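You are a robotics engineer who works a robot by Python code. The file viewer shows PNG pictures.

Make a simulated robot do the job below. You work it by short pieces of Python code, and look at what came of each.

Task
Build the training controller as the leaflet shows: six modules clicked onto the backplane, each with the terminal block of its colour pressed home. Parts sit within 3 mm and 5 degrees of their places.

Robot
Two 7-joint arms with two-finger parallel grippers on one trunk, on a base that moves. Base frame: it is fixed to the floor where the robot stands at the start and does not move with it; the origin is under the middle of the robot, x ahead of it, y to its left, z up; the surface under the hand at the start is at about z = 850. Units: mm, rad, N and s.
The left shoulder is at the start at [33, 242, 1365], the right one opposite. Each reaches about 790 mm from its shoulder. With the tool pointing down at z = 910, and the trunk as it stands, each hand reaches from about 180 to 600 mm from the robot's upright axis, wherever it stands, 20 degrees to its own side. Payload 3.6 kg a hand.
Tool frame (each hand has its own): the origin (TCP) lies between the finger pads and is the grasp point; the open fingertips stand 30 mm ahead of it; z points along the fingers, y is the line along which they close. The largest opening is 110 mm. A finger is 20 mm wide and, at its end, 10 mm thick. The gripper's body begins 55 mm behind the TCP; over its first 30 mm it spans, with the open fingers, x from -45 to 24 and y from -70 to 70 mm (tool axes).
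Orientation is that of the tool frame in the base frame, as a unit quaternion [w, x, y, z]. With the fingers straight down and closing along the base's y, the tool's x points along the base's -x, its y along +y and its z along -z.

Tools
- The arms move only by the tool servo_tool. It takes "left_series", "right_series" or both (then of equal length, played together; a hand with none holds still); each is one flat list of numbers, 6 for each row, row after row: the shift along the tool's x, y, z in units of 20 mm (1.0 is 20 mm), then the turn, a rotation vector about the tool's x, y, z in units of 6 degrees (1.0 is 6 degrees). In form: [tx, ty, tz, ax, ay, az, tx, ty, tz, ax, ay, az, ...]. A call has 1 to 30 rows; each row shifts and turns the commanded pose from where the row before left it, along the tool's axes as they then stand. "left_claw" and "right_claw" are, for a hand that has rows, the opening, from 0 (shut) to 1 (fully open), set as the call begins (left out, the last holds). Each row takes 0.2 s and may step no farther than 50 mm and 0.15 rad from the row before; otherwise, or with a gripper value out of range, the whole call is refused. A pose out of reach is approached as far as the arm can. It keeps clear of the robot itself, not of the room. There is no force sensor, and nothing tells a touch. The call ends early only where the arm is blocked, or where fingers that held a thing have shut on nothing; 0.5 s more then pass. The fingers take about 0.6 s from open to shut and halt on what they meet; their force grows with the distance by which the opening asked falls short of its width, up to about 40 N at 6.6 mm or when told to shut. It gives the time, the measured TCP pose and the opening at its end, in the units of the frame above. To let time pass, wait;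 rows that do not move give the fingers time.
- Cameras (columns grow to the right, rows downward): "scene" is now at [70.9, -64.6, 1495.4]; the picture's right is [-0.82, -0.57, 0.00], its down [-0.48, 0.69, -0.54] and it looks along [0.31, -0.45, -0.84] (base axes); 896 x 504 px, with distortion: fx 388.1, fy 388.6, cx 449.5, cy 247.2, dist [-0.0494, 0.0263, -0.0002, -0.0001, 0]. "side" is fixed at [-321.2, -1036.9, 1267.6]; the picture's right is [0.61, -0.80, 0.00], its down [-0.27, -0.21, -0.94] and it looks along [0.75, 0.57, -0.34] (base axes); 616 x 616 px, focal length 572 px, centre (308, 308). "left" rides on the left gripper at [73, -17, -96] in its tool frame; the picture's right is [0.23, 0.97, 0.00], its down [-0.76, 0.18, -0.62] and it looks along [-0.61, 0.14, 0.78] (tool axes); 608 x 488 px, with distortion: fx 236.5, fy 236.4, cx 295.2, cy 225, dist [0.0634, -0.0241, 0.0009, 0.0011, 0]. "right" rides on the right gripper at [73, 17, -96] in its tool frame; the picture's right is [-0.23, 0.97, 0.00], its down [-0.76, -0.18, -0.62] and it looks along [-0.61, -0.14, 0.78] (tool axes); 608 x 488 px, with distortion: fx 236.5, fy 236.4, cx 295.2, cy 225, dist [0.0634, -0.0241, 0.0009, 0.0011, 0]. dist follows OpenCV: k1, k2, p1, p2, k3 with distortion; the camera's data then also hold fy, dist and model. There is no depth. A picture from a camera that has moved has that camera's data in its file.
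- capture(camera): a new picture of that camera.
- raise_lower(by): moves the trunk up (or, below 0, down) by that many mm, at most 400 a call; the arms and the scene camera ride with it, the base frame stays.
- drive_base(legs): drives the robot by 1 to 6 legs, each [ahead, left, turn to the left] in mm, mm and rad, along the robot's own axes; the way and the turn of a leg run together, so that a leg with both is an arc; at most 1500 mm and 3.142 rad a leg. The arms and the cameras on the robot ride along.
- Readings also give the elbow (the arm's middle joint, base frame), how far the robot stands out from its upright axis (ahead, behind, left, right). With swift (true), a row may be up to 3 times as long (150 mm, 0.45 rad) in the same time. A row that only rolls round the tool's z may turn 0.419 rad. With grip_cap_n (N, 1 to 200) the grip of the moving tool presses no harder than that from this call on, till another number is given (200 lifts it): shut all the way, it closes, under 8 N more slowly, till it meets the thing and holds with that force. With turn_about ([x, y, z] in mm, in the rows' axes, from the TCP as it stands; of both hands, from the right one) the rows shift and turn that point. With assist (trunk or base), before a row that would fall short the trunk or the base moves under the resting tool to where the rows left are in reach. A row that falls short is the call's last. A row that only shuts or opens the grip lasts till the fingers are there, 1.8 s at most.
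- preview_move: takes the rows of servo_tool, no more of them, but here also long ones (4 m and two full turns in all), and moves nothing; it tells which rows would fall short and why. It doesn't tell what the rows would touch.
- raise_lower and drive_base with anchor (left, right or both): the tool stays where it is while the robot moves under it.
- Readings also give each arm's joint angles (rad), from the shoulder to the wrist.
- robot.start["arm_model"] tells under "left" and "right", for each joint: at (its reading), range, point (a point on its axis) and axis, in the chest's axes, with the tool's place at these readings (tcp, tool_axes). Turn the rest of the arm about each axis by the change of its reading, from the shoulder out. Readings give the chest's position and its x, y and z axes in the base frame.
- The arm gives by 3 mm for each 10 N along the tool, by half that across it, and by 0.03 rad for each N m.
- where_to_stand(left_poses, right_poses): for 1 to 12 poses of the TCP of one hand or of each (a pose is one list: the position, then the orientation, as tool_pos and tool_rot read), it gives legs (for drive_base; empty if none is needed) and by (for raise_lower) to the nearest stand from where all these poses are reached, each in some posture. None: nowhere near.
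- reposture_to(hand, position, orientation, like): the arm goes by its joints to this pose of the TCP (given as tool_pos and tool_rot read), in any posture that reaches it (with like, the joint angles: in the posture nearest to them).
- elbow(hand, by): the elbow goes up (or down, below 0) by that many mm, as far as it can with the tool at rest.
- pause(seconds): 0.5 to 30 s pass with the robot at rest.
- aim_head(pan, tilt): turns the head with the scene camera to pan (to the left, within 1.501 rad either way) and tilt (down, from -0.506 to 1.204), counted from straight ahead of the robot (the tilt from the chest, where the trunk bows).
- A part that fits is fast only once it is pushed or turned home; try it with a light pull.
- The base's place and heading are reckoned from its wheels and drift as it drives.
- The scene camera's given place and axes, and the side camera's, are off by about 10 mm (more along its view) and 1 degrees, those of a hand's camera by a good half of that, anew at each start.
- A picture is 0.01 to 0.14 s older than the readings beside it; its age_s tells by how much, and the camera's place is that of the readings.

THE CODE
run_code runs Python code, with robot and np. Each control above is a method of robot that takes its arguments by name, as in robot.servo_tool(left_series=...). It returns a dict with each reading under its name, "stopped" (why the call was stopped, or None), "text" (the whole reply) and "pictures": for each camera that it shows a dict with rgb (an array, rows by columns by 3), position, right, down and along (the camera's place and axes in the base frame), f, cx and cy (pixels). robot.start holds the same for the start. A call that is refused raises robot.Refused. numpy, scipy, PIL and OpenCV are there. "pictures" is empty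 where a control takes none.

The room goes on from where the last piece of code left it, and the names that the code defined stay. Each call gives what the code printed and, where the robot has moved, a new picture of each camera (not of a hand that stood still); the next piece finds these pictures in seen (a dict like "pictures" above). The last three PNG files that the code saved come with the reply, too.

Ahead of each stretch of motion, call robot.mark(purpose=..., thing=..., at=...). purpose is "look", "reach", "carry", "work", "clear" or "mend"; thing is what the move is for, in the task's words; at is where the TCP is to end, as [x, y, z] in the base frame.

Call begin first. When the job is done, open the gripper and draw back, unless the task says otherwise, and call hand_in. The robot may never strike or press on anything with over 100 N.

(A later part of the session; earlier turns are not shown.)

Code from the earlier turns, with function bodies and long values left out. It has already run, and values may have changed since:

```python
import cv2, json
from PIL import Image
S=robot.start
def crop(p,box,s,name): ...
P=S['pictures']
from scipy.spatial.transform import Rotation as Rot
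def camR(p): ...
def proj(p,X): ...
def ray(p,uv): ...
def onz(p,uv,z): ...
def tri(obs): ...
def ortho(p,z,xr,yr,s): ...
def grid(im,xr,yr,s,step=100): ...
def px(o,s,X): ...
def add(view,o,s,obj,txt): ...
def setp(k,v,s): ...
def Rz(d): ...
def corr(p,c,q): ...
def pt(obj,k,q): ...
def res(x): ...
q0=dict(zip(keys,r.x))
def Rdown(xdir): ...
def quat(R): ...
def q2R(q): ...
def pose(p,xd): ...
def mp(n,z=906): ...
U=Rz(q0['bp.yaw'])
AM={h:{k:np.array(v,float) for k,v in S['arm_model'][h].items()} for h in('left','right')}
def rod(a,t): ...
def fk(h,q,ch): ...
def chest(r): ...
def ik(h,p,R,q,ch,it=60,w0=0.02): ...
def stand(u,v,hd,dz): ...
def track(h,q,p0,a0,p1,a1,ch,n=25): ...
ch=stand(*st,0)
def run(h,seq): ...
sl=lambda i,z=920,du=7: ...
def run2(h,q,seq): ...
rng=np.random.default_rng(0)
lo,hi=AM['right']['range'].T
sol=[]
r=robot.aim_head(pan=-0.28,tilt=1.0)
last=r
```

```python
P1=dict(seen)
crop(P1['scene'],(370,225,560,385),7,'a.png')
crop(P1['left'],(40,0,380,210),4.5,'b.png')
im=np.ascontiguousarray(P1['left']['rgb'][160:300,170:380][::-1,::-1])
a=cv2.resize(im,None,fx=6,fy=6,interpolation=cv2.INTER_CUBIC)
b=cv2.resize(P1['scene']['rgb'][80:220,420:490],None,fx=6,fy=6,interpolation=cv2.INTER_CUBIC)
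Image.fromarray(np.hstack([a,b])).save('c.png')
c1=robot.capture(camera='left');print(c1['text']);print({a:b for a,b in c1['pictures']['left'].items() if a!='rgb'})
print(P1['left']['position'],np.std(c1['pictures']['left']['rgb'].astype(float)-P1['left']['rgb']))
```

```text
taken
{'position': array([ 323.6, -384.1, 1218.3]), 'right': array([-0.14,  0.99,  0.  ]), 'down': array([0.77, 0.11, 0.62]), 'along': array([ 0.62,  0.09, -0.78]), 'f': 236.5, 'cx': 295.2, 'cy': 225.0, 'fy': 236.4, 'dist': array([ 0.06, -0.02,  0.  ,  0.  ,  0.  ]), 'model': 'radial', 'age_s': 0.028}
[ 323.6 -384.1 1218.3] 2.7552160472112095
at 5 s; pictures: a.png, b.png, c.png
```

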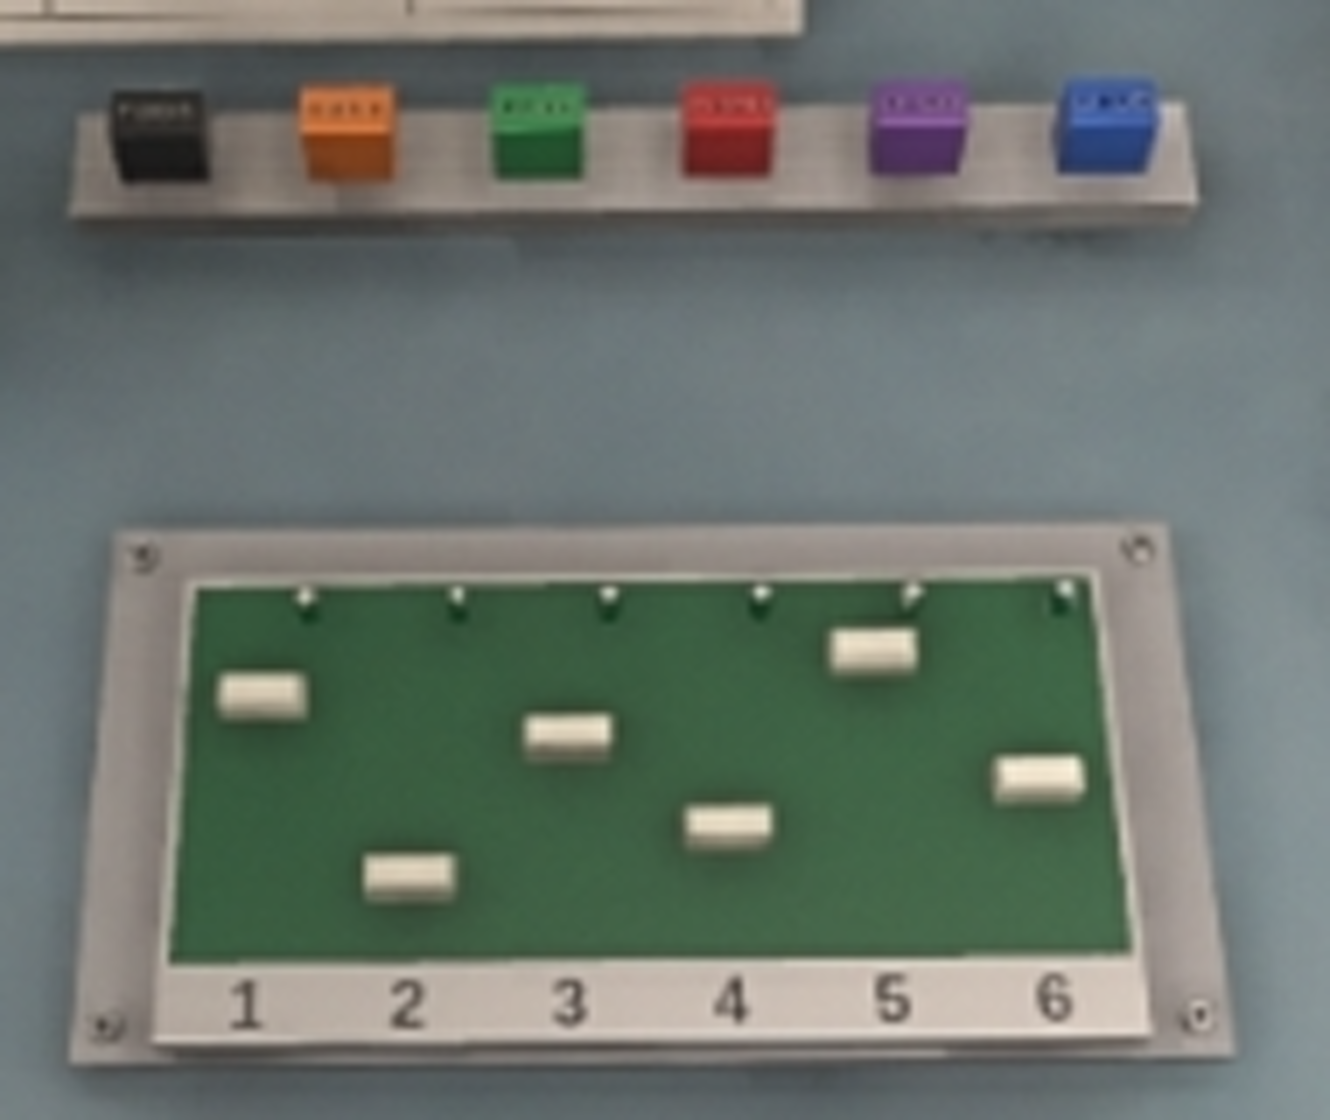

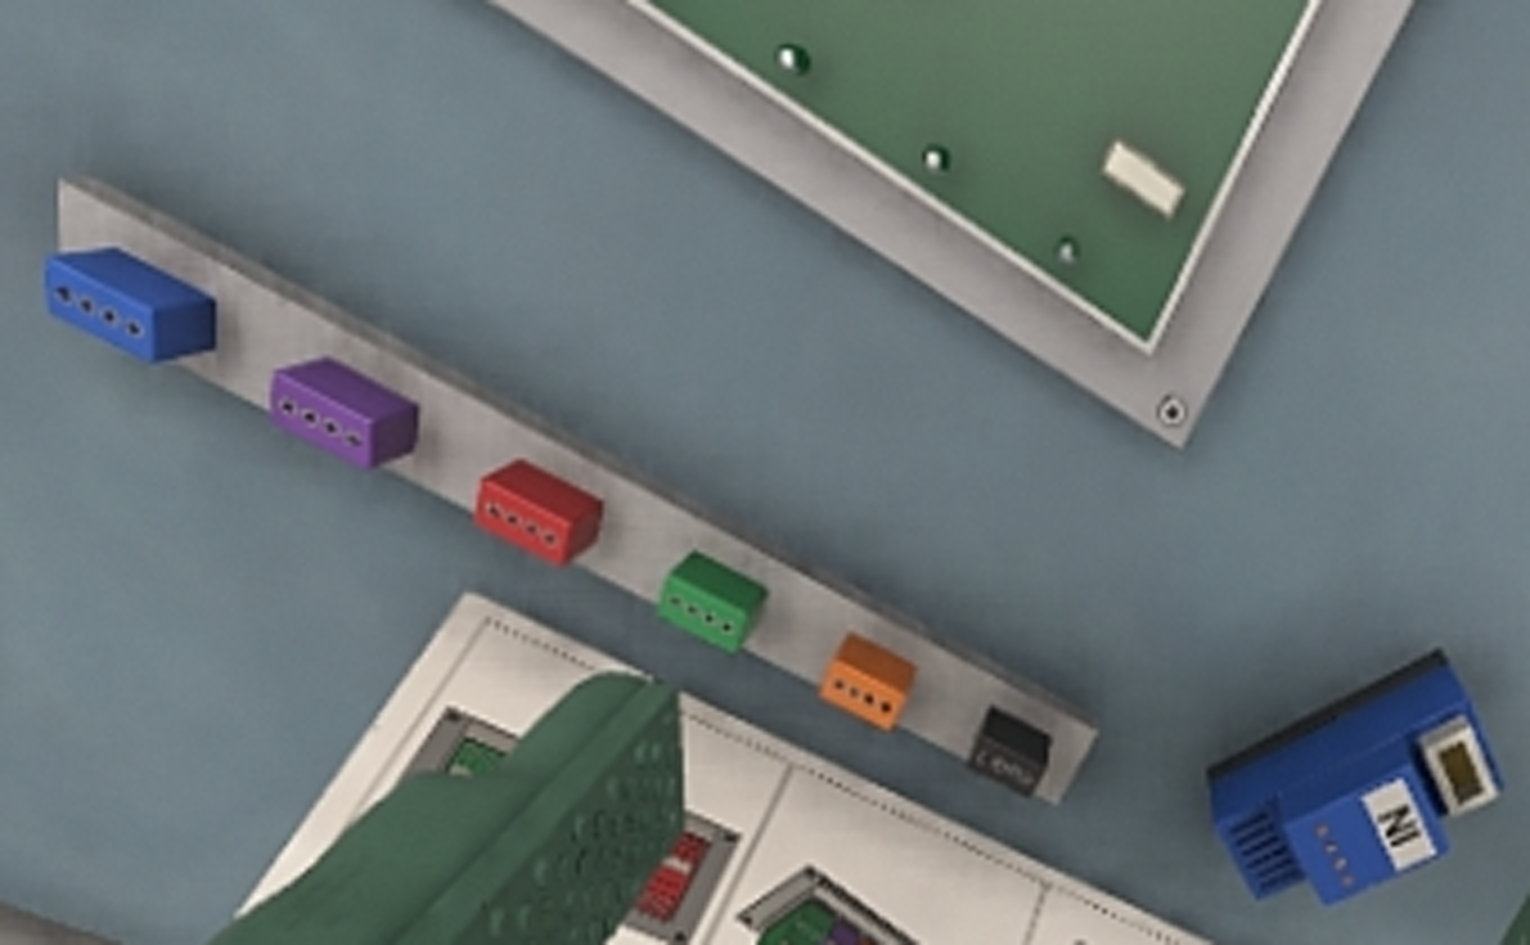

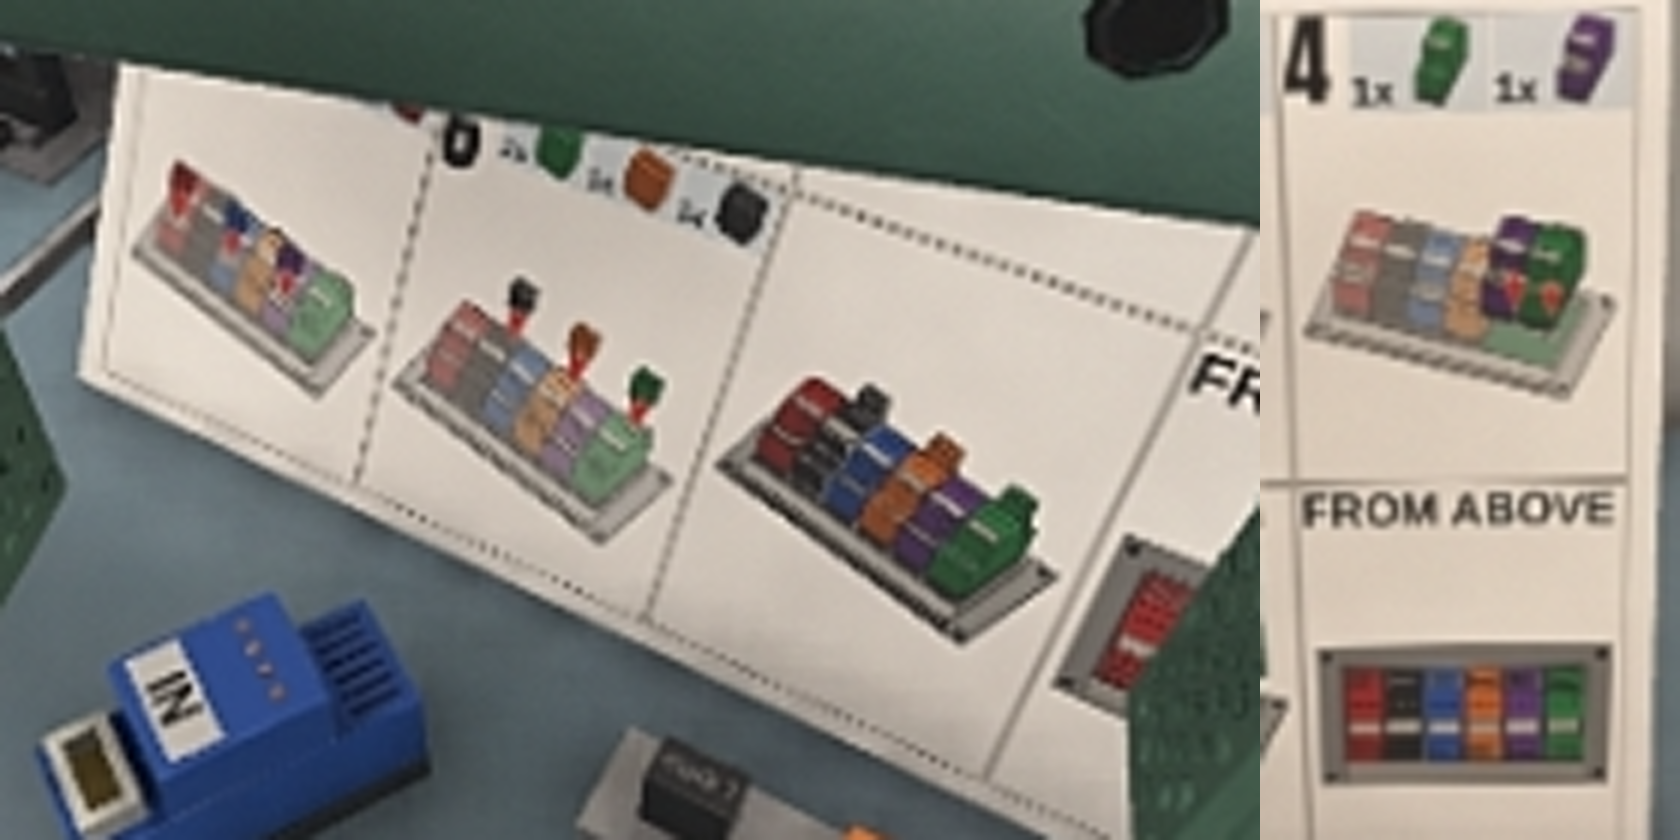

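```python
from scipy.ndimage import map_coordinates, gaussian_filter
MODS=['red','black','blue','orange','purple','green']; LS=dict(zip(MODS,[1,-1,1,-1,1,-1]))
Q={};PRI={}
def newp(k,v,s,mean=None): Q[k]=float(v);PRI[k]=(float(v if mean is None else mean),s)
for k,v in dict(L=88,W=34,H=42,hf=10.5,Lf=88,Wf=34,hl=42,hw=33.5,Ht=63.6,ca=33.3,cl=15.5,cw=27.5,Hc=51.2,ol=8.5,ow=20.5,la=11,ll=14,lw=30,
   pu=130,pv=259.5,ph=3.5,u0=-64,u1=48,qv=224,qh=13,g0=-46,g1=46,gv=220,gh=13.3,pitch=35.8,kl=8,kw=20,kz=22,zt=858,rl=28,rw=290,rh=11,bl=14,bw=24,bh=26).items(): newp(k,v,5)
for i in range(1,7): newp('k%d'%i,q0['k%d'%i]+0.5,5)
for n in MODS+['bp']:
    for a in('x','y','yaw'): newp(n+'.'+a,q0[n+'.'+a],30)
RACK=['black','orange','green','red','purple','blue']
X=U@[593,-326.5,0]
for a,v in zip(('x','y','yaw'),(X[0],X[1],-20.8)): newp('rack.'+a,v,30)
for i,n in enumerate(RACK):
    X=U@[593,-326.5+(2.5-i)*48,0]
    for a,v in zip(('x','y','yaw'),(X[0],X[1],-20.8)): newp('t'+n+'.'+a,v,30)
for c in P:
    h=c in('left','right')
    for i in range(3): newp(f'{c}.t{i}',q0[f'{c}.t{i}'],4 if h else (8 if i<2 else 14),0); newp(f'{c}.r{i}',q0[f'{c}.r{i}'],0.4 if h else 0.7,0)
for a,s in (('x',6),('y',6),('yaw',0.6)): newp('odo.'+a,0,s)
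# boxes: lo(3),hi(3); kind 1 solid,0 flat outline, 2 solid without its lower edges
def boxes(name,q):
    if name in MODS:
        s=LS[name]
        b=[[-q['L']/2,-q['W']/2,q['hf'],q['L']/2,q['W']/2,q['H']],[-q['Lf']/2,-q['Wf']/2,0,q['Lf']/2,q['Wf']/2,q['hf']],[-q['hl']/2,-q['hw']/2,q['H'],q['hl']/2,q['hw']/2,q['Ht']],
           [q['ca']-q['cl']/2,-q['cw']/2,q['H'],q['ca']+q['cl']/2,q['cw']/2,q['Hc']],[q['ca']-q['ol']/2,-q['ow']/2,q['Hc'],q['ca']+q['ol']/2,q['ow']/2,q['Hc']],
           [s*q['la']-q['ll']/2,-q['lw']/2,q['Ht']+0.4,s*q['la']+q['ll']/2,q['lw']/2,q['Ht']+0.4]];k=['tvb','vb','tv','tvb','f','f']
    elif name=='bp':
        b=[[-q['pu']/2,-q['pv']/2,0,q['pu']/2,q['pv']/2,q['ph']],[q['u0'],-q['qv']/2,q['ph'],q['u1'],q['qv']/2,q['qh']],[q['g0'],-q['gv']/2,q['gh'],q['g1'],q['gv']/2,q['gh']]];k=['t','t','f']
        for i in range(1,7):
            v=(3.5-i)*q['pitch'];u=q['k%d'%i];b.append([u-q['kl']/2,v-q['kw']/2,q['gh'],u+q['kl']/2,v+q['kw']/2,q['kz']]);k.append('tvbs')
    elif name=='rack': b=[[-q['rl']/2,-q['rw']/2,0,q['rl']/2,q['rw']/2,q['rh']]];k=['t']
    else: b=[[-q['bl']/2,-q['bw']/2,0,q['bl']/2,q['bw']/2,q['bh']]];k=['tvb']
    return np.array(b),k
def six(q,k): return np.array([q[f'{k}.t{i}'] for i in range(3)]),Rot.from_rotvec(np.radians([q[f'{k}.r{i}'] for i in range(3)])).as_matrix()
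def new6(k,st,sr,t=(0,0,0),r=(0,0,0)):
    st=np.broadcast_to(st,3);sr=np.broadcast_to(sr,3)
    for i in range(3): newp(f'{k}.t{i}',t[i],st[i]);newp(f'{k}.r{i}',r[i],sr[i])
def mount(h):
    s=-1 if h=='left' else 1
    al=np.array([-0.6067,-s*0.1427,0.782]);al/=np.linalg.norm(al);r=np.cross([0,0,-1.],al);r/=np.linalg.norm(r)
    return np.array([73,s*17.2,-96]),np.array([r,np.cross(al,r),al]).T
MT={h:mount(h) for h in('left','right')}
def nomcam(v,q):
    p=v['pic'];o=p['position'];R=v['R0']
    if v['cam']!='side':
        t,dR=six(q,v['id']);o=o+t;R=dR@R
        if v['stand']==0: Rr=Rz(q['odo.yaw']);o=Rr@o+[q['odo.x'],q['odo.y'],0];R=Rr@R
    return o,R
def vcam(v,q):
    o,R=nomcam(v,q);t,dR=six(q,v['cam']);d=dict(v['pic']);d['position']=o+R@t;d['right'],d['down'],d['along']=(R@dR).T;return d
def vtool(v,q):
    o,R=nomcam(v,q);t,Rm=MT[v['cam']];Rt=R@Rm.T;return o-Rt@t,Rt
def slot(n,q):
    Rb=Rz(q['bp.yaw']);i=MODS.index(n)+1
    return Rb@[q.get('uc',0),(3.5-i)*q['pitch'],q['gh']]+[q['bp.x'],q['bp.y'],q['zt']],Rb@Rz(180 if LS[n]>0 else 0)
def opose(n,st,v,q):
    if st=='table':
        return np.array([q[n+'.x'],q[n+'.y'],q['zt']+(q['rh'] if n[0]=='t' else 0)]),Rz(q[n+'.yaw'])
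    if st[0]=='held':
        _,h,key,R0=st;o,R=vtool(v['grp'][h],q);t,dR=six(q,key);return o+R@t,R@dR@R0
    if st[0]=='set':
        if n in MODS: o,R=slot(n,q)
        else:
            o,R=opose(n[1:],v['state'][n[1:]],v,q);o=o+R@[q['ca'],0,q['Hc']]
        t,dR=six(q,st[1]);Rb=Rz(q['bp.yaw']);return o+Rb@t,Rb@dR@Rb.T@R
STATE={n:'table' for n in MODS+['bp','rack']+['t'+m for m in MODS]}
VIEWS=[];GRPS=[]
def addgrp(pics,rd,stand=1):
    g={};k=len(GRPS)
    for c,p in pics.items():
        v=dict(id=f'v{k}{c}',cam=c,pic=p,R0=camR(p),rd={a:b for a,b in rd.items() if a!='pictures'},stand=stand,state=dict(STATE),grp=g,obs={})
        if c!='side': new6(v['id'],0.8,0.12)
        g[c]=v;VIEWS.append(v)
    GRPS.append(g);return g
def robot_occ(v,q):
    bx=[];caps=[];rd=v['rd'];chh=chest(rd)
    for h in('left','right'):
        o,R=vtool(v['grp'][h],q) if h in v['grp'] else (np.array(rd[h+'_tool_pos']),q2R(rd[h+'_tool_rot']))
        w=rd[h+'_grip_width']/2;m=2.5 if h==v['cam'] else 6
        b=[[-10,w,-55,10,w+10,30],[-10,-w-10,-55,10,-w,30],[-10,w,-55,10,w+15,6],[-10,-w-15,-55,10,-w,6],[-45,-58,-115,24,58,-55]]
        if h!=v['cam']: b+=[[-40,-40,-200,40,40,-115],[40,-45,-150,110,45,-90]]
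        bx.append((o,R,np.array(b)+[-m,-m,-m,m,m,m]))
        pts=fk(h,np.array(rd[h+'_joint angles']),chh)[2]
        if h!=v['cam']: caps+=[(pts[1],pts[3],65),(pts[3],pts[5],58)]
    if v['cam']=='side': caps.append((chh[0],chh[0]*[1,1,0.76],170))
    return bx,caps
def hit(o,X,ob,Rb,B,eps):
    a=(o-ob)@Rb;d=(X-o)@Rb;d=np.where(abs(d)<1e-9,1e-9,d);out=np.zeros(len(X),bool)
    for b in B:
        if b[5]-b[2]<2*eps+1e-6: continue
        t0=(b[:3]+eps-a)/d;t1=(b[3:]-eps-a)/d
        tn=np.minimum(t0,t1).max(1);tf=np.maximum(t0,t1).min(1);out|=(tn<tf)&(tn<1)&(tf>0)
    return out
def hitcap(o,X,a,b,r):
    out=np.zeros(len(X),bool);d=X-o
    for s in np.linspace(0,1,12):
        c=a*(1-s)+b*s-o;t=np.clip(d@c/(d*d).sum(1),0,1);out|=np.linalg.norm(d*t[:,None]-c,axis=1)<r
    return out
EDG={'t':[((0,0,1),(1,0,1)),((0,1,1),(1,1,1)),((0,0,1),(0,1,1)),((1,0,1),(1,1,1))],'b':[((0,0,0),(1,0,0)),((0,1,0),(1,1,0)),((0,0,0),(0,1,0)),((1,0,0),(1,1,0))],'v':[((i,j,0),(i,j,1)) for i in(0,1) for j in(0,1)],'s':[]}
EDG['f']=EDG['t']
SEP=dict(left=2.6,right=4.2,scene=2.8,side=2.6)
def samples(v,q):
    cam=vcam(v,q);o=cam['position'];Hh,Ww=cam['rgb'].shape[:2];E=[];occ=[]
    for n,st in v['state'].items():
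        if st is None or (st[0]=='held' and st[1] not in v['grp']): continue
        ob,Rb=opose(n,st,v,q);B,K=boxes(n,q);occ.append((ob,Rb,B));ol=(o-ob)@Rb
        for bi,(b,k) in enumerate(zip(B,K)):
            for ch_ in k:
                for e0,e1 in EDG[ch_]:
                    e0=np.array(e0,float);e1=np.array(e1,float)
                    nf=sum((ol[a]>b[3+a]) if e0[a] else (ol[a]<b[a]) for a in range(3) if e0[a]==e1[a])
                    if ch_!='f' and (nf==0 or ('s' in k and nf==2)): continue
                    W=(b[:3]+np.array([e0,e1])*(b[3:]-b[:3]))@Rb.T+ob;c=(W-o)@camR(cam)
                    if (c[:,2]<10).all(): continue
                    ln=np.linalg.norm(np.diff(c[:,:2]/np.maximum(c[:,2:],60),axis=0))*cam['f'];m=int(np.clip(ln,2,500))
                    s=(np.arange(m)+0.5)/m;E.append(dict(n=n,bi=bi,S=e0+s[:,None]*(e1-e0),X=W[0]+s[:,None]*(W[1]-W[0]),d=(W[1]-W[0])/np.linalg.norm(W[1]-W[0]),end=np.minimum(s,1-s)*ln,crease=(nf==2 and ch_!='f')))
    X=np.vstack([e['X'] for e in E]);eid=np.concatenate([[i]*len(e['X']) for i,e in enumerate(E)]);D=np.array([e['d'] for e in E])[eid]
    c=(X-o)@camR(cam);uv=proj(cam,X);tg=proj(cam,X+0.1*D)-uv;tg/=np.linalg.norm(tg,axis=1,keepdims=True)+1e-12
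    ok=(c[:,2]>10)&((c[:,:2]**2).sum(1)<3.2*c[:,2]**2)&(uv[:,0]>3)&(uv[:,1]>3)&(uv[:,0]<Ww-4)&(uv[:,1]<Hh-4)
    for ob,Rb,B in occ: i=np.where(ok)[0];ok[i]&=~hit(o,X[i],ob,Rb,B,0.6)
    bx,caps=robot_occ(v,q)
    for ob,Rb,B in bx: i=np.where(ok)[0];ok[i]&=~hit(o,X[i],ob,Rb,B,0)
    for a,b,r in caps: i=np.where(ok)[0];ok[i]&=~hitcap(o,X[i],a,b,r)
    if v['cam']=='scene':
        lim=np.interp(uv[:,0],[100,370,455,482,545,560,640,896],[500,310,216,225,178,125,60,-50]) if v['stand']==0 else np.interp(uv[:,0],[200,440,780,896],[498,421,314,385])
        ok&=uv[:,1]<lim
    return cam,E,dict(eid=eid[ok],uv=uv[ok],nr=np.c_[-tg[ok,1],tg[ok,0]],S=np.vstack([e['S'] for e in E])[ok],end=np.concatenate([e['end'] for e in E])[ok])
from scipy.spatial import cKDTree
def measure(v,rng=2.5,only=None):
    cam,E,s=samples(v,Q);im=v['pic'].get('avg',v['pic']['rgb']).astype(np.float32);sep=SEP[v['cam']]
    good=s['end']>sep*0.6
    pr=cKDTree(s['uv']).query_pairs(max(sep,min(rng,4)),output_type='ndarray')
    b=(s['eid'][pr[:,0]]!=s['eid'][pr[:,1]])&(abs((s['nr'][pr[:,0]]*s['nr'][pr[:,1]]).sum(1))>0.8)&(abs(((s['uv'][pr[:,0]]-s['uv'][pr[:,1]])*s['nr'][pr[:,0]]).sum(1))>0.4)
    good[pr[b].ravel()]=False
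    if 'spl' not in v:
        from scipy.ndimage import spline_filter
        v['spl']=[spline_filter(gaussian_filter(im[...,c],0.5),3,output=np.float32) for c in range(3)]
    ts=np.arange(-rng-0.75,rng+0.76,0.25);obs={}
    for ei in np.unique(s['eid'][good]):
        e=E[ei]
        if only and e['n'] not in only: continue
        I=np.where(good&(s['eid']==ei))[0]
        if len(I)<3: continue
        chunks=np.array_split(I,max(1,round(len(I)/14)))
        for J in chunks:
            pts=s['uv'][J,None]+ts[None,:,None]*s['nr'][J,None]
            prof=np.stack([map_coordinates(c,[pts[...,1],pts[...,0]],order=3,prefilter=False,mode='nearest').mean(0) for c in v['spl']],-1)
            g=np.linalg.norm(prof[2:]-prof[:-2],axis=1)*2;t=ts[1:-1]
            pk=np.where((g[1:-1]>g[:-2])&(g[1:-1]>=g[2:]))[0]+1
            if not len(pk): continue
            k=pk[np.argmax(g[pk]*np.exp(-0.5*(t[pk]/rng)**2))]
            if g[k]<7: continue
            off=t[k]+0.25*0.5*(g[k-1]-g[k+1])/(g[k-1]-2*g[k]+g[k+1]);j=J[len(J)//2]
            sg=np.hypot(0.2 if v['cam']!='right' else 0.27,4/g[k])*(1.6 if e['crease'] else 1)*max(1,(8/len(J))**0.5)*max(1,len(chunks)/3)**0.35
            obs.setdefault(e['n'],[]).append(np.r_[e['bi'],s['S'][j],s['uv'][j]+off*s['nr'][j],s['nr'][j],sg])
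    v['obs']={n:np.array(a) for n,a in obs.items()}
class Rec(dict):
    def __init__(s,d): super().__init__(d);s.used=set()
    def __getitem__(s,k): s.used.add(k);return dict.__getitem__(s,k)
    def get(s,k,d=None): return s[k] if k in s else d
def oX(v,n,q):
    a=v['obs'][n];ob,Rb=opose(n,v['state'][n],v,q);B=boxes(n,q)[0][a[:,0].astype(int)]
    return (B[:,:3]+a[:,1:4]*(B[:,3:]-B[:,:3]))@Rb.T+ob
def lin(v,free):
    names=list(v['obs']);a=np.vstack([v['obs'][n] for n in names]);rq=Rec(Q);cam=vcam(v,rq);cu=set(rq.used);Xs=[];us=[]
    for n in names: rq.used=set();Xs.append(oX(v,n,rq));us.append(set(rq.used))
    X=np.vstack(Xs);f=lambda cam,X:((proj(cam,X)-a[:,4:6])*a[:,6:8]).sum(1)/a[:,8]
    r=f(cam,X);h=1e-3;JX=np.stack([(f(cam,X+h*np.eye(3)[i])-r)/h for i in range(3)],1);J={}
    for k in cu:
        if free(k): Q[k]+=h;J[k]=(f(vcam(v,Q),X)-r)/h;Q[k]-=h
    i0=0
    for n,X0,u in zip(names,Xs,us):
        sl_=slice(i0,i0+len(X0));i0+=len(X0)
        for k in u:
            if free(k): Q[k]+=h;d=(oX(v,n,Q)-X0)/h;Q[k]-=h;J.setdefault(k,np.zeros(len(r)))[sl_]+=(d*JX[sl_]).sum(1)
    return r,J,a[:,8]
SD={}
def solve(views,free=lambda k:True,it=3,c=2.0,verbose=False):
    views=[v for v in views if v['obs']]
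    for _ in range(it):
        Ls=[lin(v,free) for v in views];ks=sorted(set().union(*[l[1] for l in Ls]));ix={k:i for i,k in enumerate(ks)}
        Hs=np.diag([1/PRI[k][1]**2 for k in ks]);g=np.array([(Q[k]-PRI[k][0])/PRI[k][1]**2 for k in ks])
        for r,J,_s in Ls:
            if not J: continue
            w=1/(1+(r/c)**2);I=[ix[k] for k in J];M=np.array(list(J.values())).T;Hs[np.ix_(I,I)]+=M.T@(M*w[:,None]);g[I]+=M.T@(w*r)
        d=-np.linalg.solve(Hs,g)
        for k,x in zip(ks,d): Q[k]+=x
    SD.update(zip(ks,np.sqrt(np.diag(np.linalg.inv(Hs)))))
    if verbose: print(' | '.join(f"{v['id']} n{len(l[0])} med{np.median(abs(l[0]*l[2])):.2f}" for v,l in zip(views,Ls)))
def show(v,box,s,name,dots=True):
    cam,E,sm=samples(v,Q);x0,y0,x1,y1=box
    im=cv2.resize(np.ascontiguousarray(np.clip(v['pic'].get('avg',v['pic']['rgb']),0,255).astype(np.uint8)[y0:y1,x0:x1]),None,fx=s,fy=s,interpolation=cv2.INTER_CUBIC)
    f=lambda uv:tuple(int(round(a*16)) for a in (uv-[x0,y0]+0.5)*s-0.5)
    if dots:
        for uv in sm['uv'][::2]: cv2.circle(im,f(uv),10,(255,255,0),-1,cv2.LINE_AA,4)
        for a in v['obs'].values():
            for uv in a[:,4:6]: cv2.circle(im,f(uv),32,(255,0,255),-1,cv2.LINE_AA,4)
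    if name: Image.fromarray(im).save(name)
    else: return im
def rep(f): print('; '.join(f'{k} {Q[k]:.2f}±{SD.get(k,9):.2f}' for k in Q if f(k)))
def snap(cams=('scene','left','right','side'),n=3):
    out={}
    for c in cams:
        ps=[robot.capture(camera=c)['pictures'][c] for _ in range(n)];p=dict(ps[-1]);p['avg']=np.mean([a['rgb'] for a in ps],0).astype(np.float32);out[c]=p
    return out
g0=addgrp(P,S,0);g1=addgrp(snap(),last,1)
show(g1['scene'],(200,130,680,430),3,'a.png');show(g1['left'],(30,0,580,220),2.7,'b.png');show(g1['right'],(280,0,608,250),4,'c.png')
```

```text
at 5 s; pictures: a.png, b.png, c.png
```

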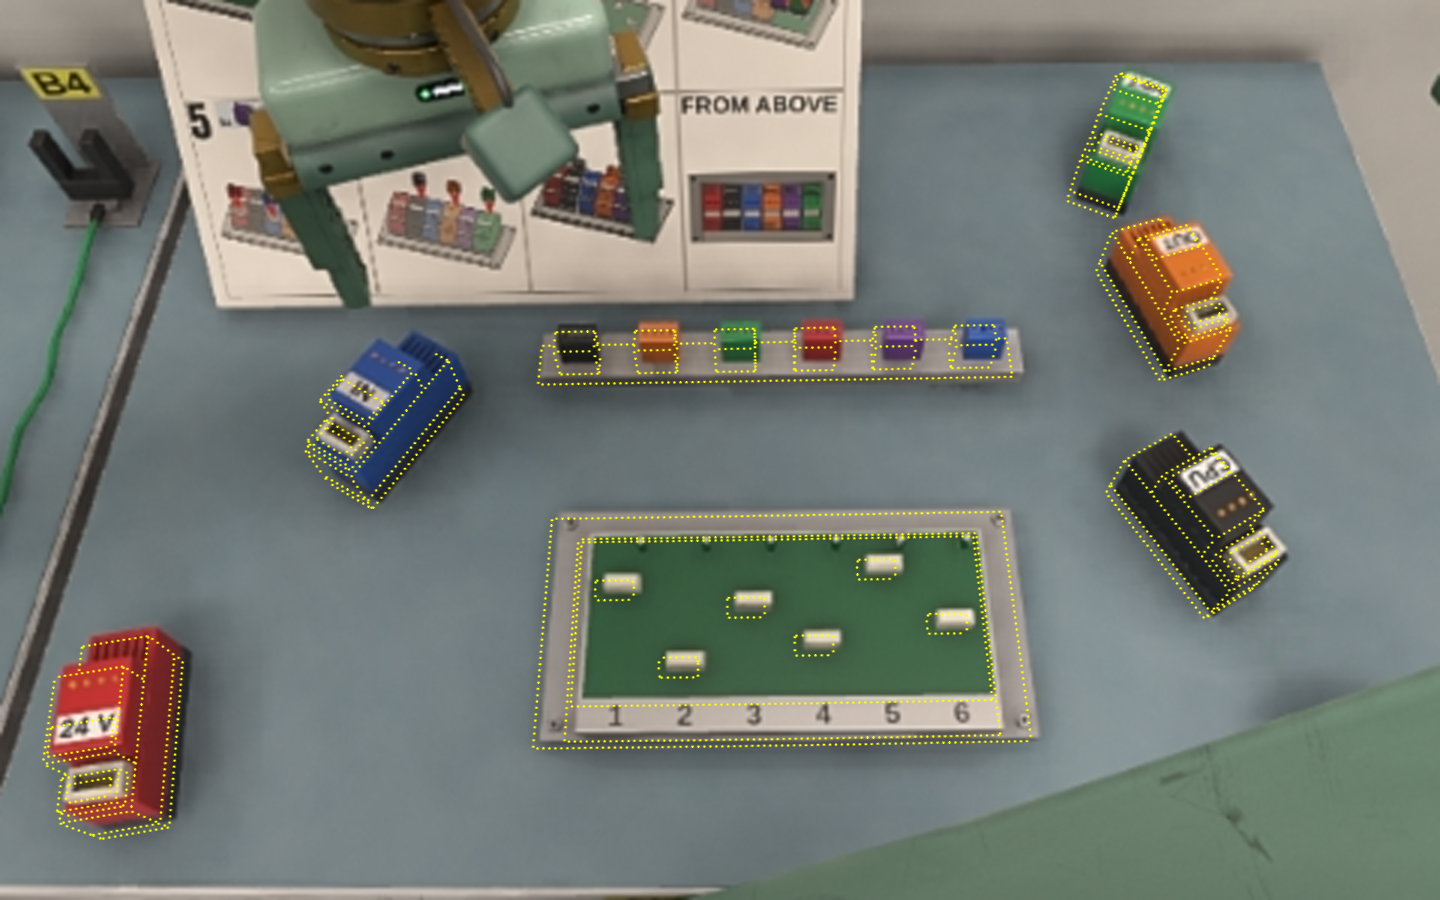

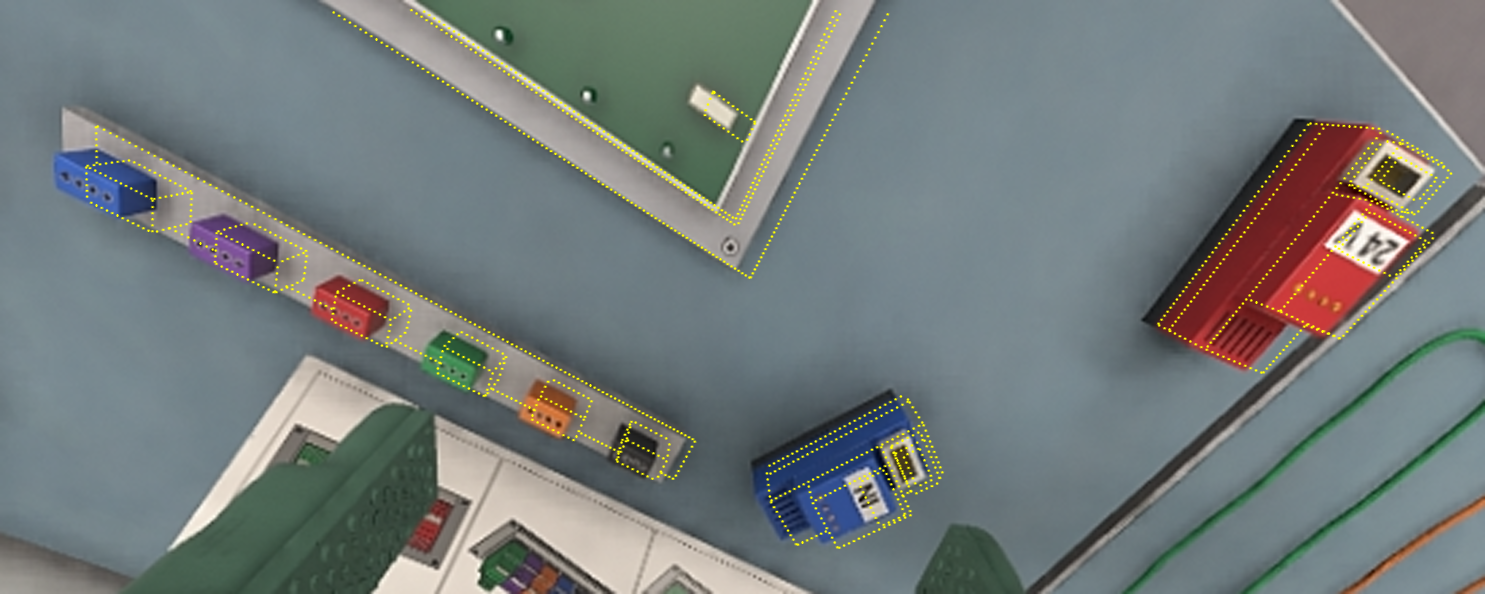

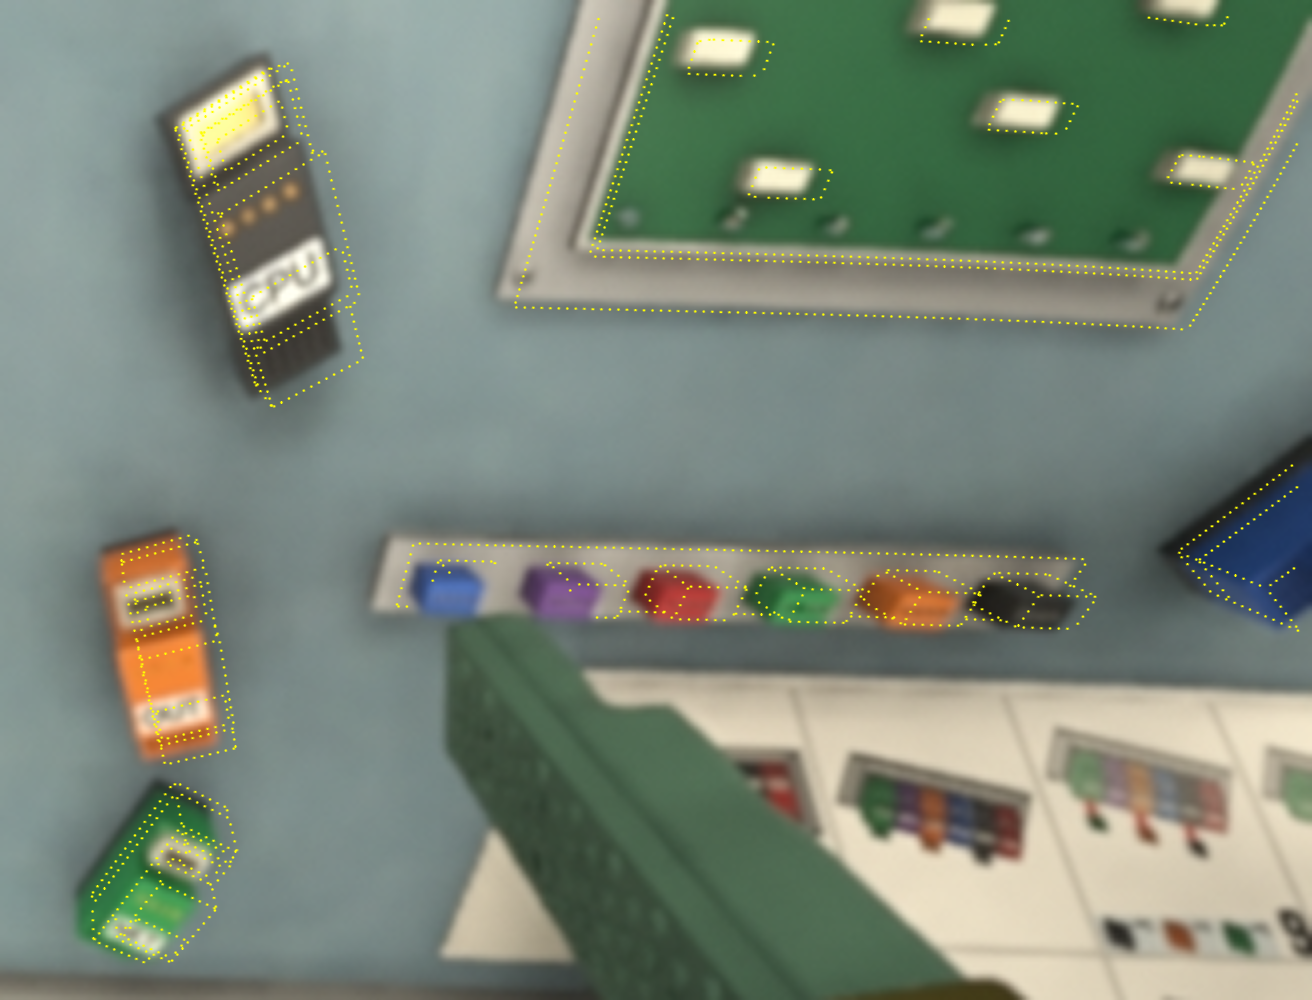

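```python
import time
print(g1['side']['pic']['position'],P['side']['position'])
d=np.array([-2.,-7.5,0])
for n in STATE: Q[n+'.x']+=d[0];Q[n+'.y']+=d[1]
Q['odo.x'],Q['odo.y']=d[:2]
for i,x in enumerate(d@g0['side']['R0']): Q[f'side.t{i}']+=x
for i,n in enumerate(RACK):
    X=U@[593,-326.5+(2.5-i)*49.5,0]+d;Q['t'+n+'.x'],Q['t'+n+'.y']=X[:2]
Q['rw']=294
t=time.time()
for rng_ in (5,4,3):
    for c in('scene','left','right'): measure(g1[c],rng_,only=MODS+['bp'])
    for c in('scene','left','right'):
        for i in range(3): PRI[f'v1{c}.t{i}']=(0,4)
    solve([g1[c] for c in('scene','left','right')],lambda k:k.startswith('v1'),it=4,c=5,verbose=True)
for c in('scene','left','right'):
    for i in range(3): PRI[f'v1{c}.t{i}']=(0,0.8)
for rng_ in (3,2.5,2,2,1.5):
    for v in VIEWS: measure(v,rng_)
    solve(VIEWS,it=3,c=3 if rng_>2 else 2,verbose=True)
print(time.time()-t);rep(lambda k:k[0]!='v');rep(lambda k:k[0]=='v' and '.t' in k)
show(g1['scene'],(200,130,680,430),3,'a.png');show(g1['left'],(30,0,580,220),2.7,'b.png');show(g1['side'],(180,270,560,520),4,'c.png')
```

```text
[ -321.2 -1036.9  1267.6] [ -321.2 -1036.9  1267.6]
v1scene n90 med0.22 | v1left n74 med0.30 | v1right n69 med0.28
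v1scene n93 med0.22 | v1left n71 med0.30 | v1right n70 med0.29
v1scene n107 med0.24 | v1left n79 med0.33 | v1right n65 med0.19
v0scene n93 med0.10 | v0right n117 med0.22 | v0left n36 med0.09 | v0side n250 med0.10 | v1scene n147 med0.11 | v1left n155 med0.11 | v1right n97 med0.20 | v1side n235 med0.10
v0scene n107 med0.10 | v0right n148 med0.20 | v0left n58 med0.22 | v0side n295 med0.12 | v1scene n213 med0.13 | v1left n180 med0.12 | v1right n106 med0.21 | v1side n276 med0.12
v0scene n121 med0.11 | v0right n147 med0.20 | v0left n56 med0.17 | v0side n293 med0.11 | v1scene n178 med0.10 | v1left n180 med0.09 | v1right n100 med0.18 | v1side n274 med0.10
v0scene n118 med0.11 | v0right n146 med0.19 | v0left n58 med0.17 | v0side n295 med0.10 | v1scene n195 med0.10 | v1left n173 med0.10 | v1right n107 med0.18 | v1side n275 med0.10
v0scene n118 med0.08 | v0right n163 med0.23 | v0left n58 med0.14 | v0side n286 med0.11 | v1scene n195 med0.11 | v1left n171 med0.10 | v1right n104 med0.17 | v1side n266 med0.10
4.567841053009033
L 88.44±0.47; W 34.47±0.20; H 43.28±0.25; hf 13.17±0.12; Lf 88.85±0.49; Wf 34.76±0.22; hl 42.88±0.26; hw 34.30±0.20; Ht 64.90±0.35; ca 33.48±0.20; cl 15.22±0.30; cw 26.91±0.25; Hc 52.51±0.37; ol 8.37±0.21; ow 20.23±0.40; la 10.54±0.09; ll 13.31±0.14; lw 30.00±0.28; pu 130.16±0.71; pv 260.96±1.36; ph 5.38±0.16; u0 -63.35±0.45; u1 46.13±0.31; qv 220.83±1.20; qh 14.90±0.22; g0 -45.41±0.29; g1 45.65±0.30; gv 216.67±1.56; gh 15.63±0.23; pitch 36.02±0.21; kl 7.61±0.14; kw 19.67±0.38; kz 24.24±0.29; zt 856.52±2.82; rl 32.09±0.24; rw 297.12±1.56; rh 13.13±0.15; bl 13.44±0.13; bw 23.12±0.17; bh 23.98±0.18; k1 16.09±0.20; k2 -27.64±0.25; k3 5.20±0.19; k4 -16.72±0.22; k5 25.96±0.24; k6 -5.86±0.19; red.x 347.30±2.43; red.y -119.58±2.71; red.yaw 167.12±0.25; black.x 243.22±2.09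; black.y -691.50±2.26; black.yaw 187.29±0.24; blue.x 478.76±2.58; blue.y -288.43±2.45; blue.yaw 127.60±0.27; orange.x 381.80±2.46; orange.y -760.82±2.62; orange.yaw 175.75±0.26; purple.x 92.20±2.08; purple.y -704.93±2.25; purple.yaw -110.03±0.24; green.x 504.78±2.89; green.y -803.98±2.95; green.yaw 132.14±0.36; bp.x 282.37±1.97; bp.y -459.08±1.96; bp.yaw -21.18±0.21; rack.x 439.37±2.39; rack.y -520.08±2.23; rack.yaw -21.16±0.22; tblack.x 484.32±2.54; tblack.y -404.69±2.32; tblack.yaw -23.18±2.25; torange.x 466.52±2.46; torange.y -450.73±2.27; torange.yaw -20.20±1.91; tgreen.x 448.65±2.41; tgreen.y -496.95±2.24; tgreen.yaw -23.01±1.61; tred.x 430.81±2.36; tred.y -543.04±2.23; tred.yaw -20.49±1.34; tpurple.x 412.77±2.34; tpurple.y -589.26±2.26; tpurple.yaw -20.71±0.98; tblue.x 394.98±2.33; tblue.y -635.60±2.31; tblue.yaw -20.58±0.88; scene.t0 6.41±1.90; scene.r0 -0.21±0.10; scene.t1 9.29±2.20; scene.r1 -0.39±0.15; scene.t2 13.44±2.81; scene.r2 0.68±0.19; right.t0 3.10±2.29; right.r0 -0.33±0.12; right.t1 1.71±2.38; right.r1 -0.35±0.15; right.t2 -0.75±2.29; right.r2 0.23±0.18; left.t0 3.75±2.07; left.r0 0.16±0.13; left.t1 1.96±2.26; left.r1 0.05±0.15; left.t2 -0.97±2.24; left.r2 -0.17±0.18; side.t0 -3.17±3.30; side.r0 -0.48±0.03; side.t1 2.36±2.45; side.r1 -0.48±0.20; side.t2 -0.54±4.22; side.r2 -0.08±0.07; odo.x 0.50±1.50; odo.y -2.34±1.85; odo.yaw -0.40±0.09
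v0scene.t0 0.29±0.76; v0scene.t1 -0.06±0.76; v0scene.t2 -0.38±0.69; v0right.t0 -0.13±0.73; v0right.t1 0.06±0.71; v0right.t2 0.29±0.64; v0left.t0 -0.15±0.72; v0left.t1 -0.05±0.71; v0left.t2 -0.03±0.63; v1scene.t0 -0.35±0.76; v1scene.t1 -0.16±0.76; v1scene.t2 0.29±0.69; v1left.t0 0.17±0.72; v1left.t1 0.19±0.71; v1left.t2 0.11±0.63; v1right.t0 0.20±0.72; v1right.t1 0.03±0.72; v1right.t2 -0.22±0.64
at 5 s; pictures: a.png, b.png, c.png
```

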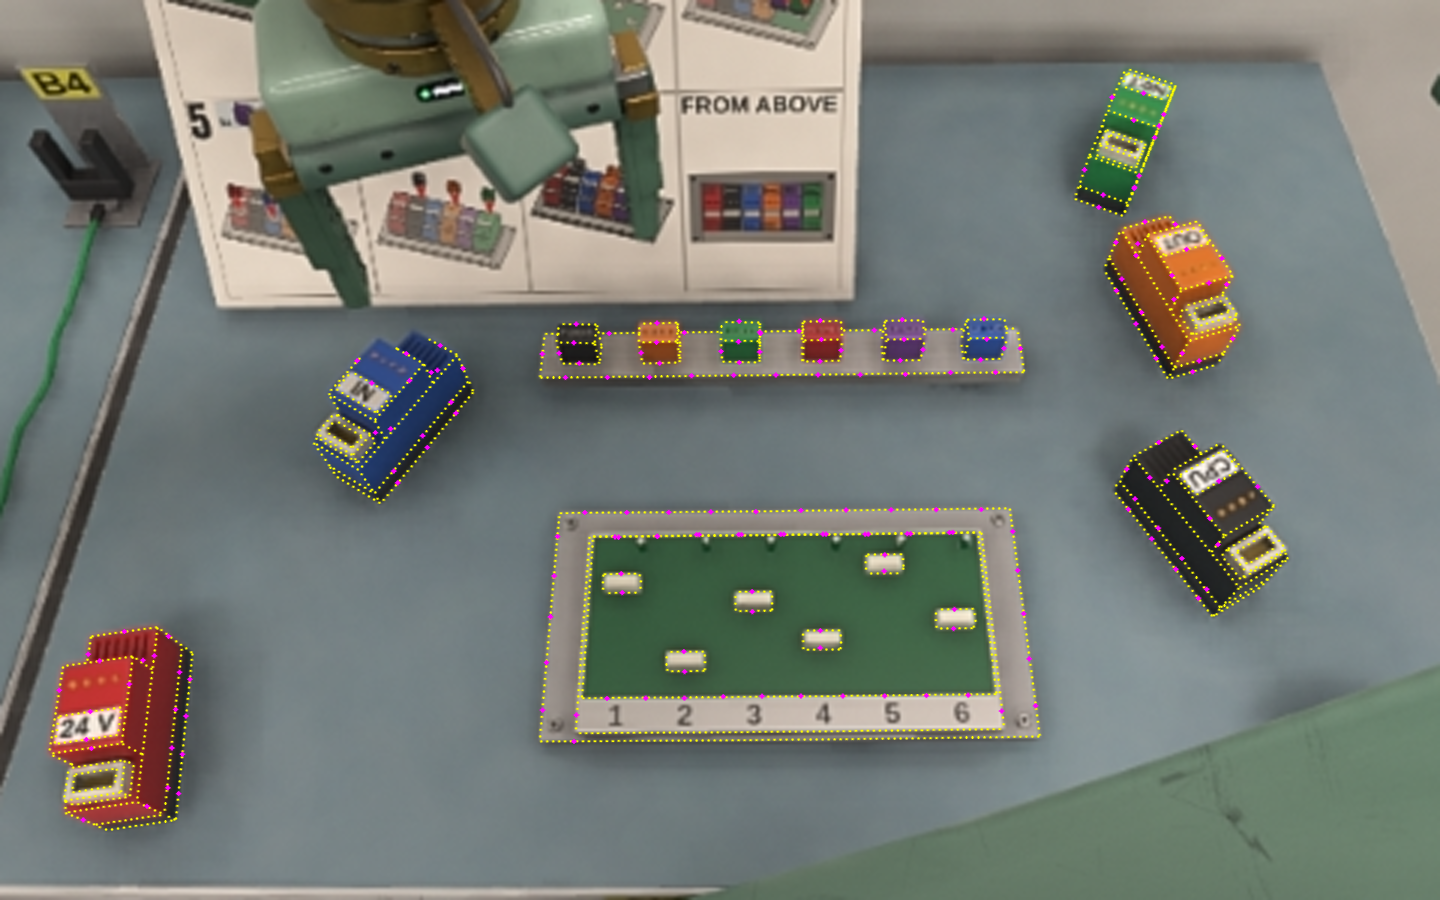

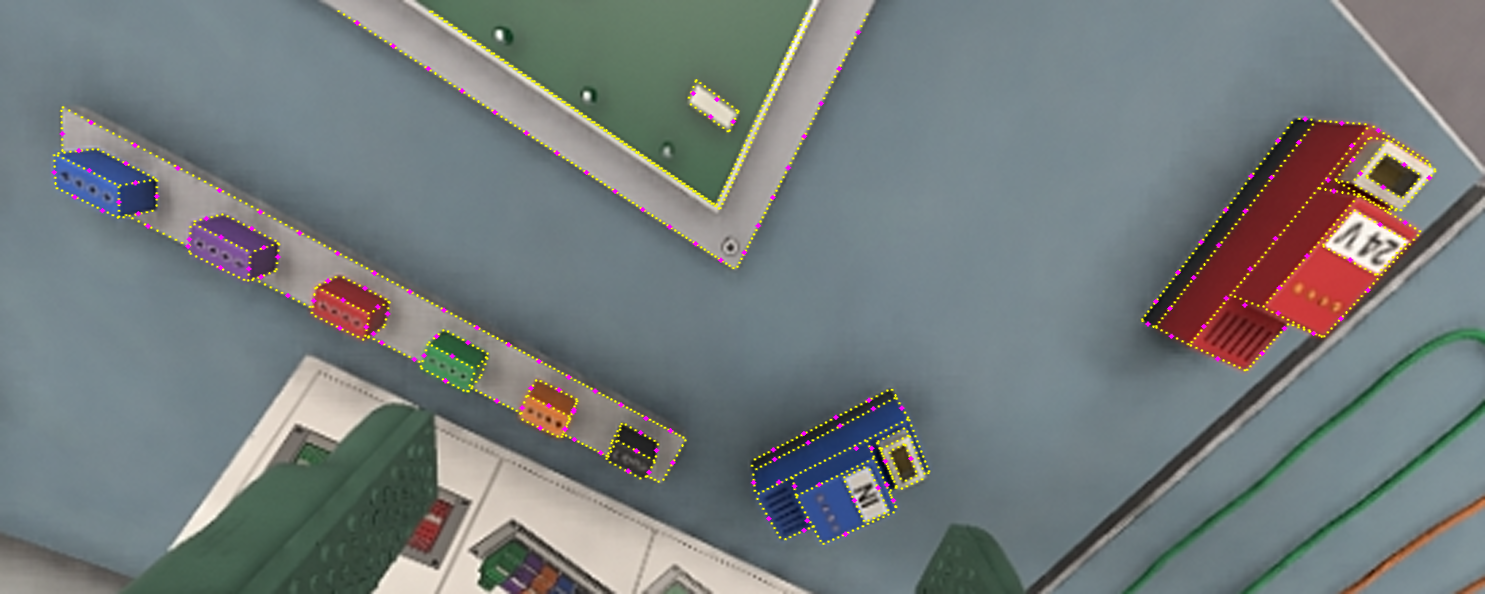

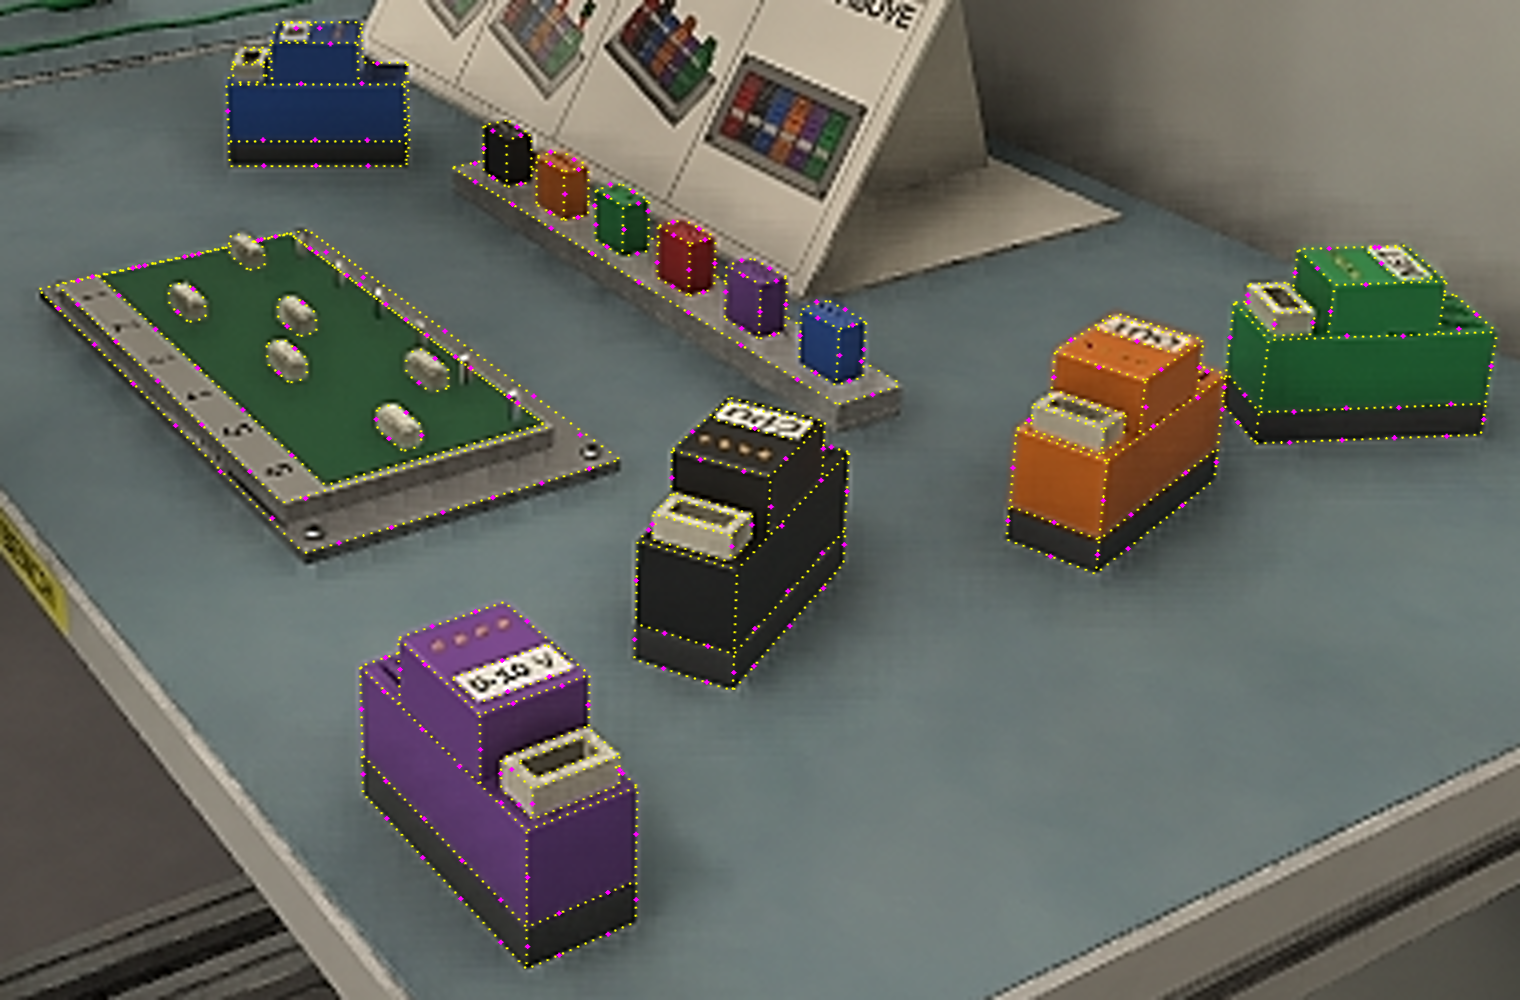

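```python
def drawfing(v,h,box,s):
    im=show(v,box,s,None,False);cam=vcam(v,Q);o,R=vtool(v['grp'][h],Q);w=v['rd'][h+'_grip_width']/2
    for sg in(-1,1):
        for pl in ([[10,w,-30],[10,w,30],[-10,w,30],[-10,w,-30]],[[10,w,30],[10,w+10,30],[10,w+10,5]]):
            pl=np.array(pl,float)*[1,sg,1]
            for a,b in zip(pl[:-1],pl[1:]):
                for uv in proj(cam,np.linspace(a,b,20)@R.T+o):
                    cv2.circle(im,tuple(int(x*16) for x in (uv-box[:2]+0.5)*s-0.5),14,(255,255,0),-1,cv2.LINE_AA,4)
    return im
Image.fromarray(np.vstack([drawfing(g1[h],h,(110,130,490,280),4) for h in('left','right')])).save('a.png')
Image.fromarray(np.hstack([drawfing(g1['side'],'left',(210,100,310,220),6),drawfing(g1['side'],'right',(375,100,530,220),6)])).save('b.png')
Image.fromarray(np.hstack([drawfing(g1['scene'],'left',(280,130,430,240),5),drawfing(g1['scene'],'right',(670,70,840,180),5)])).save('c.png')
for h in('left','right'):
    for g in GRPS:
        o,R=vtool(g[h],Q);print(o-g[h]['rd'][h+'_tool_pos'],np.degrees(Rot.from_matrix(q2R(g[h]['rd'][h+'_tool_rot']).T@R).as_rotvec()))
print(last['left_tool_rot'],last['left_joint angles'])
```

```text
[ 2.37 -5.7   0.05] [-0.03  0.03  0.48]
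[1.11 1.55 0.22] [-0.12 -0.1   0.12]
[-3.62 -2.89 -0.1 ] [0.02 0.07 0.34]
[ 0.12  2.15 -0.4 ] [-0.12 -0.01 -0.08]
[-0.001, 0.044, 0.999, 0.0] [1.599, 0.188, -1.73, 1.623, 2.072, -1.693, 1.951]
at 5 s; pictures: a.png, b.png, c.png
```

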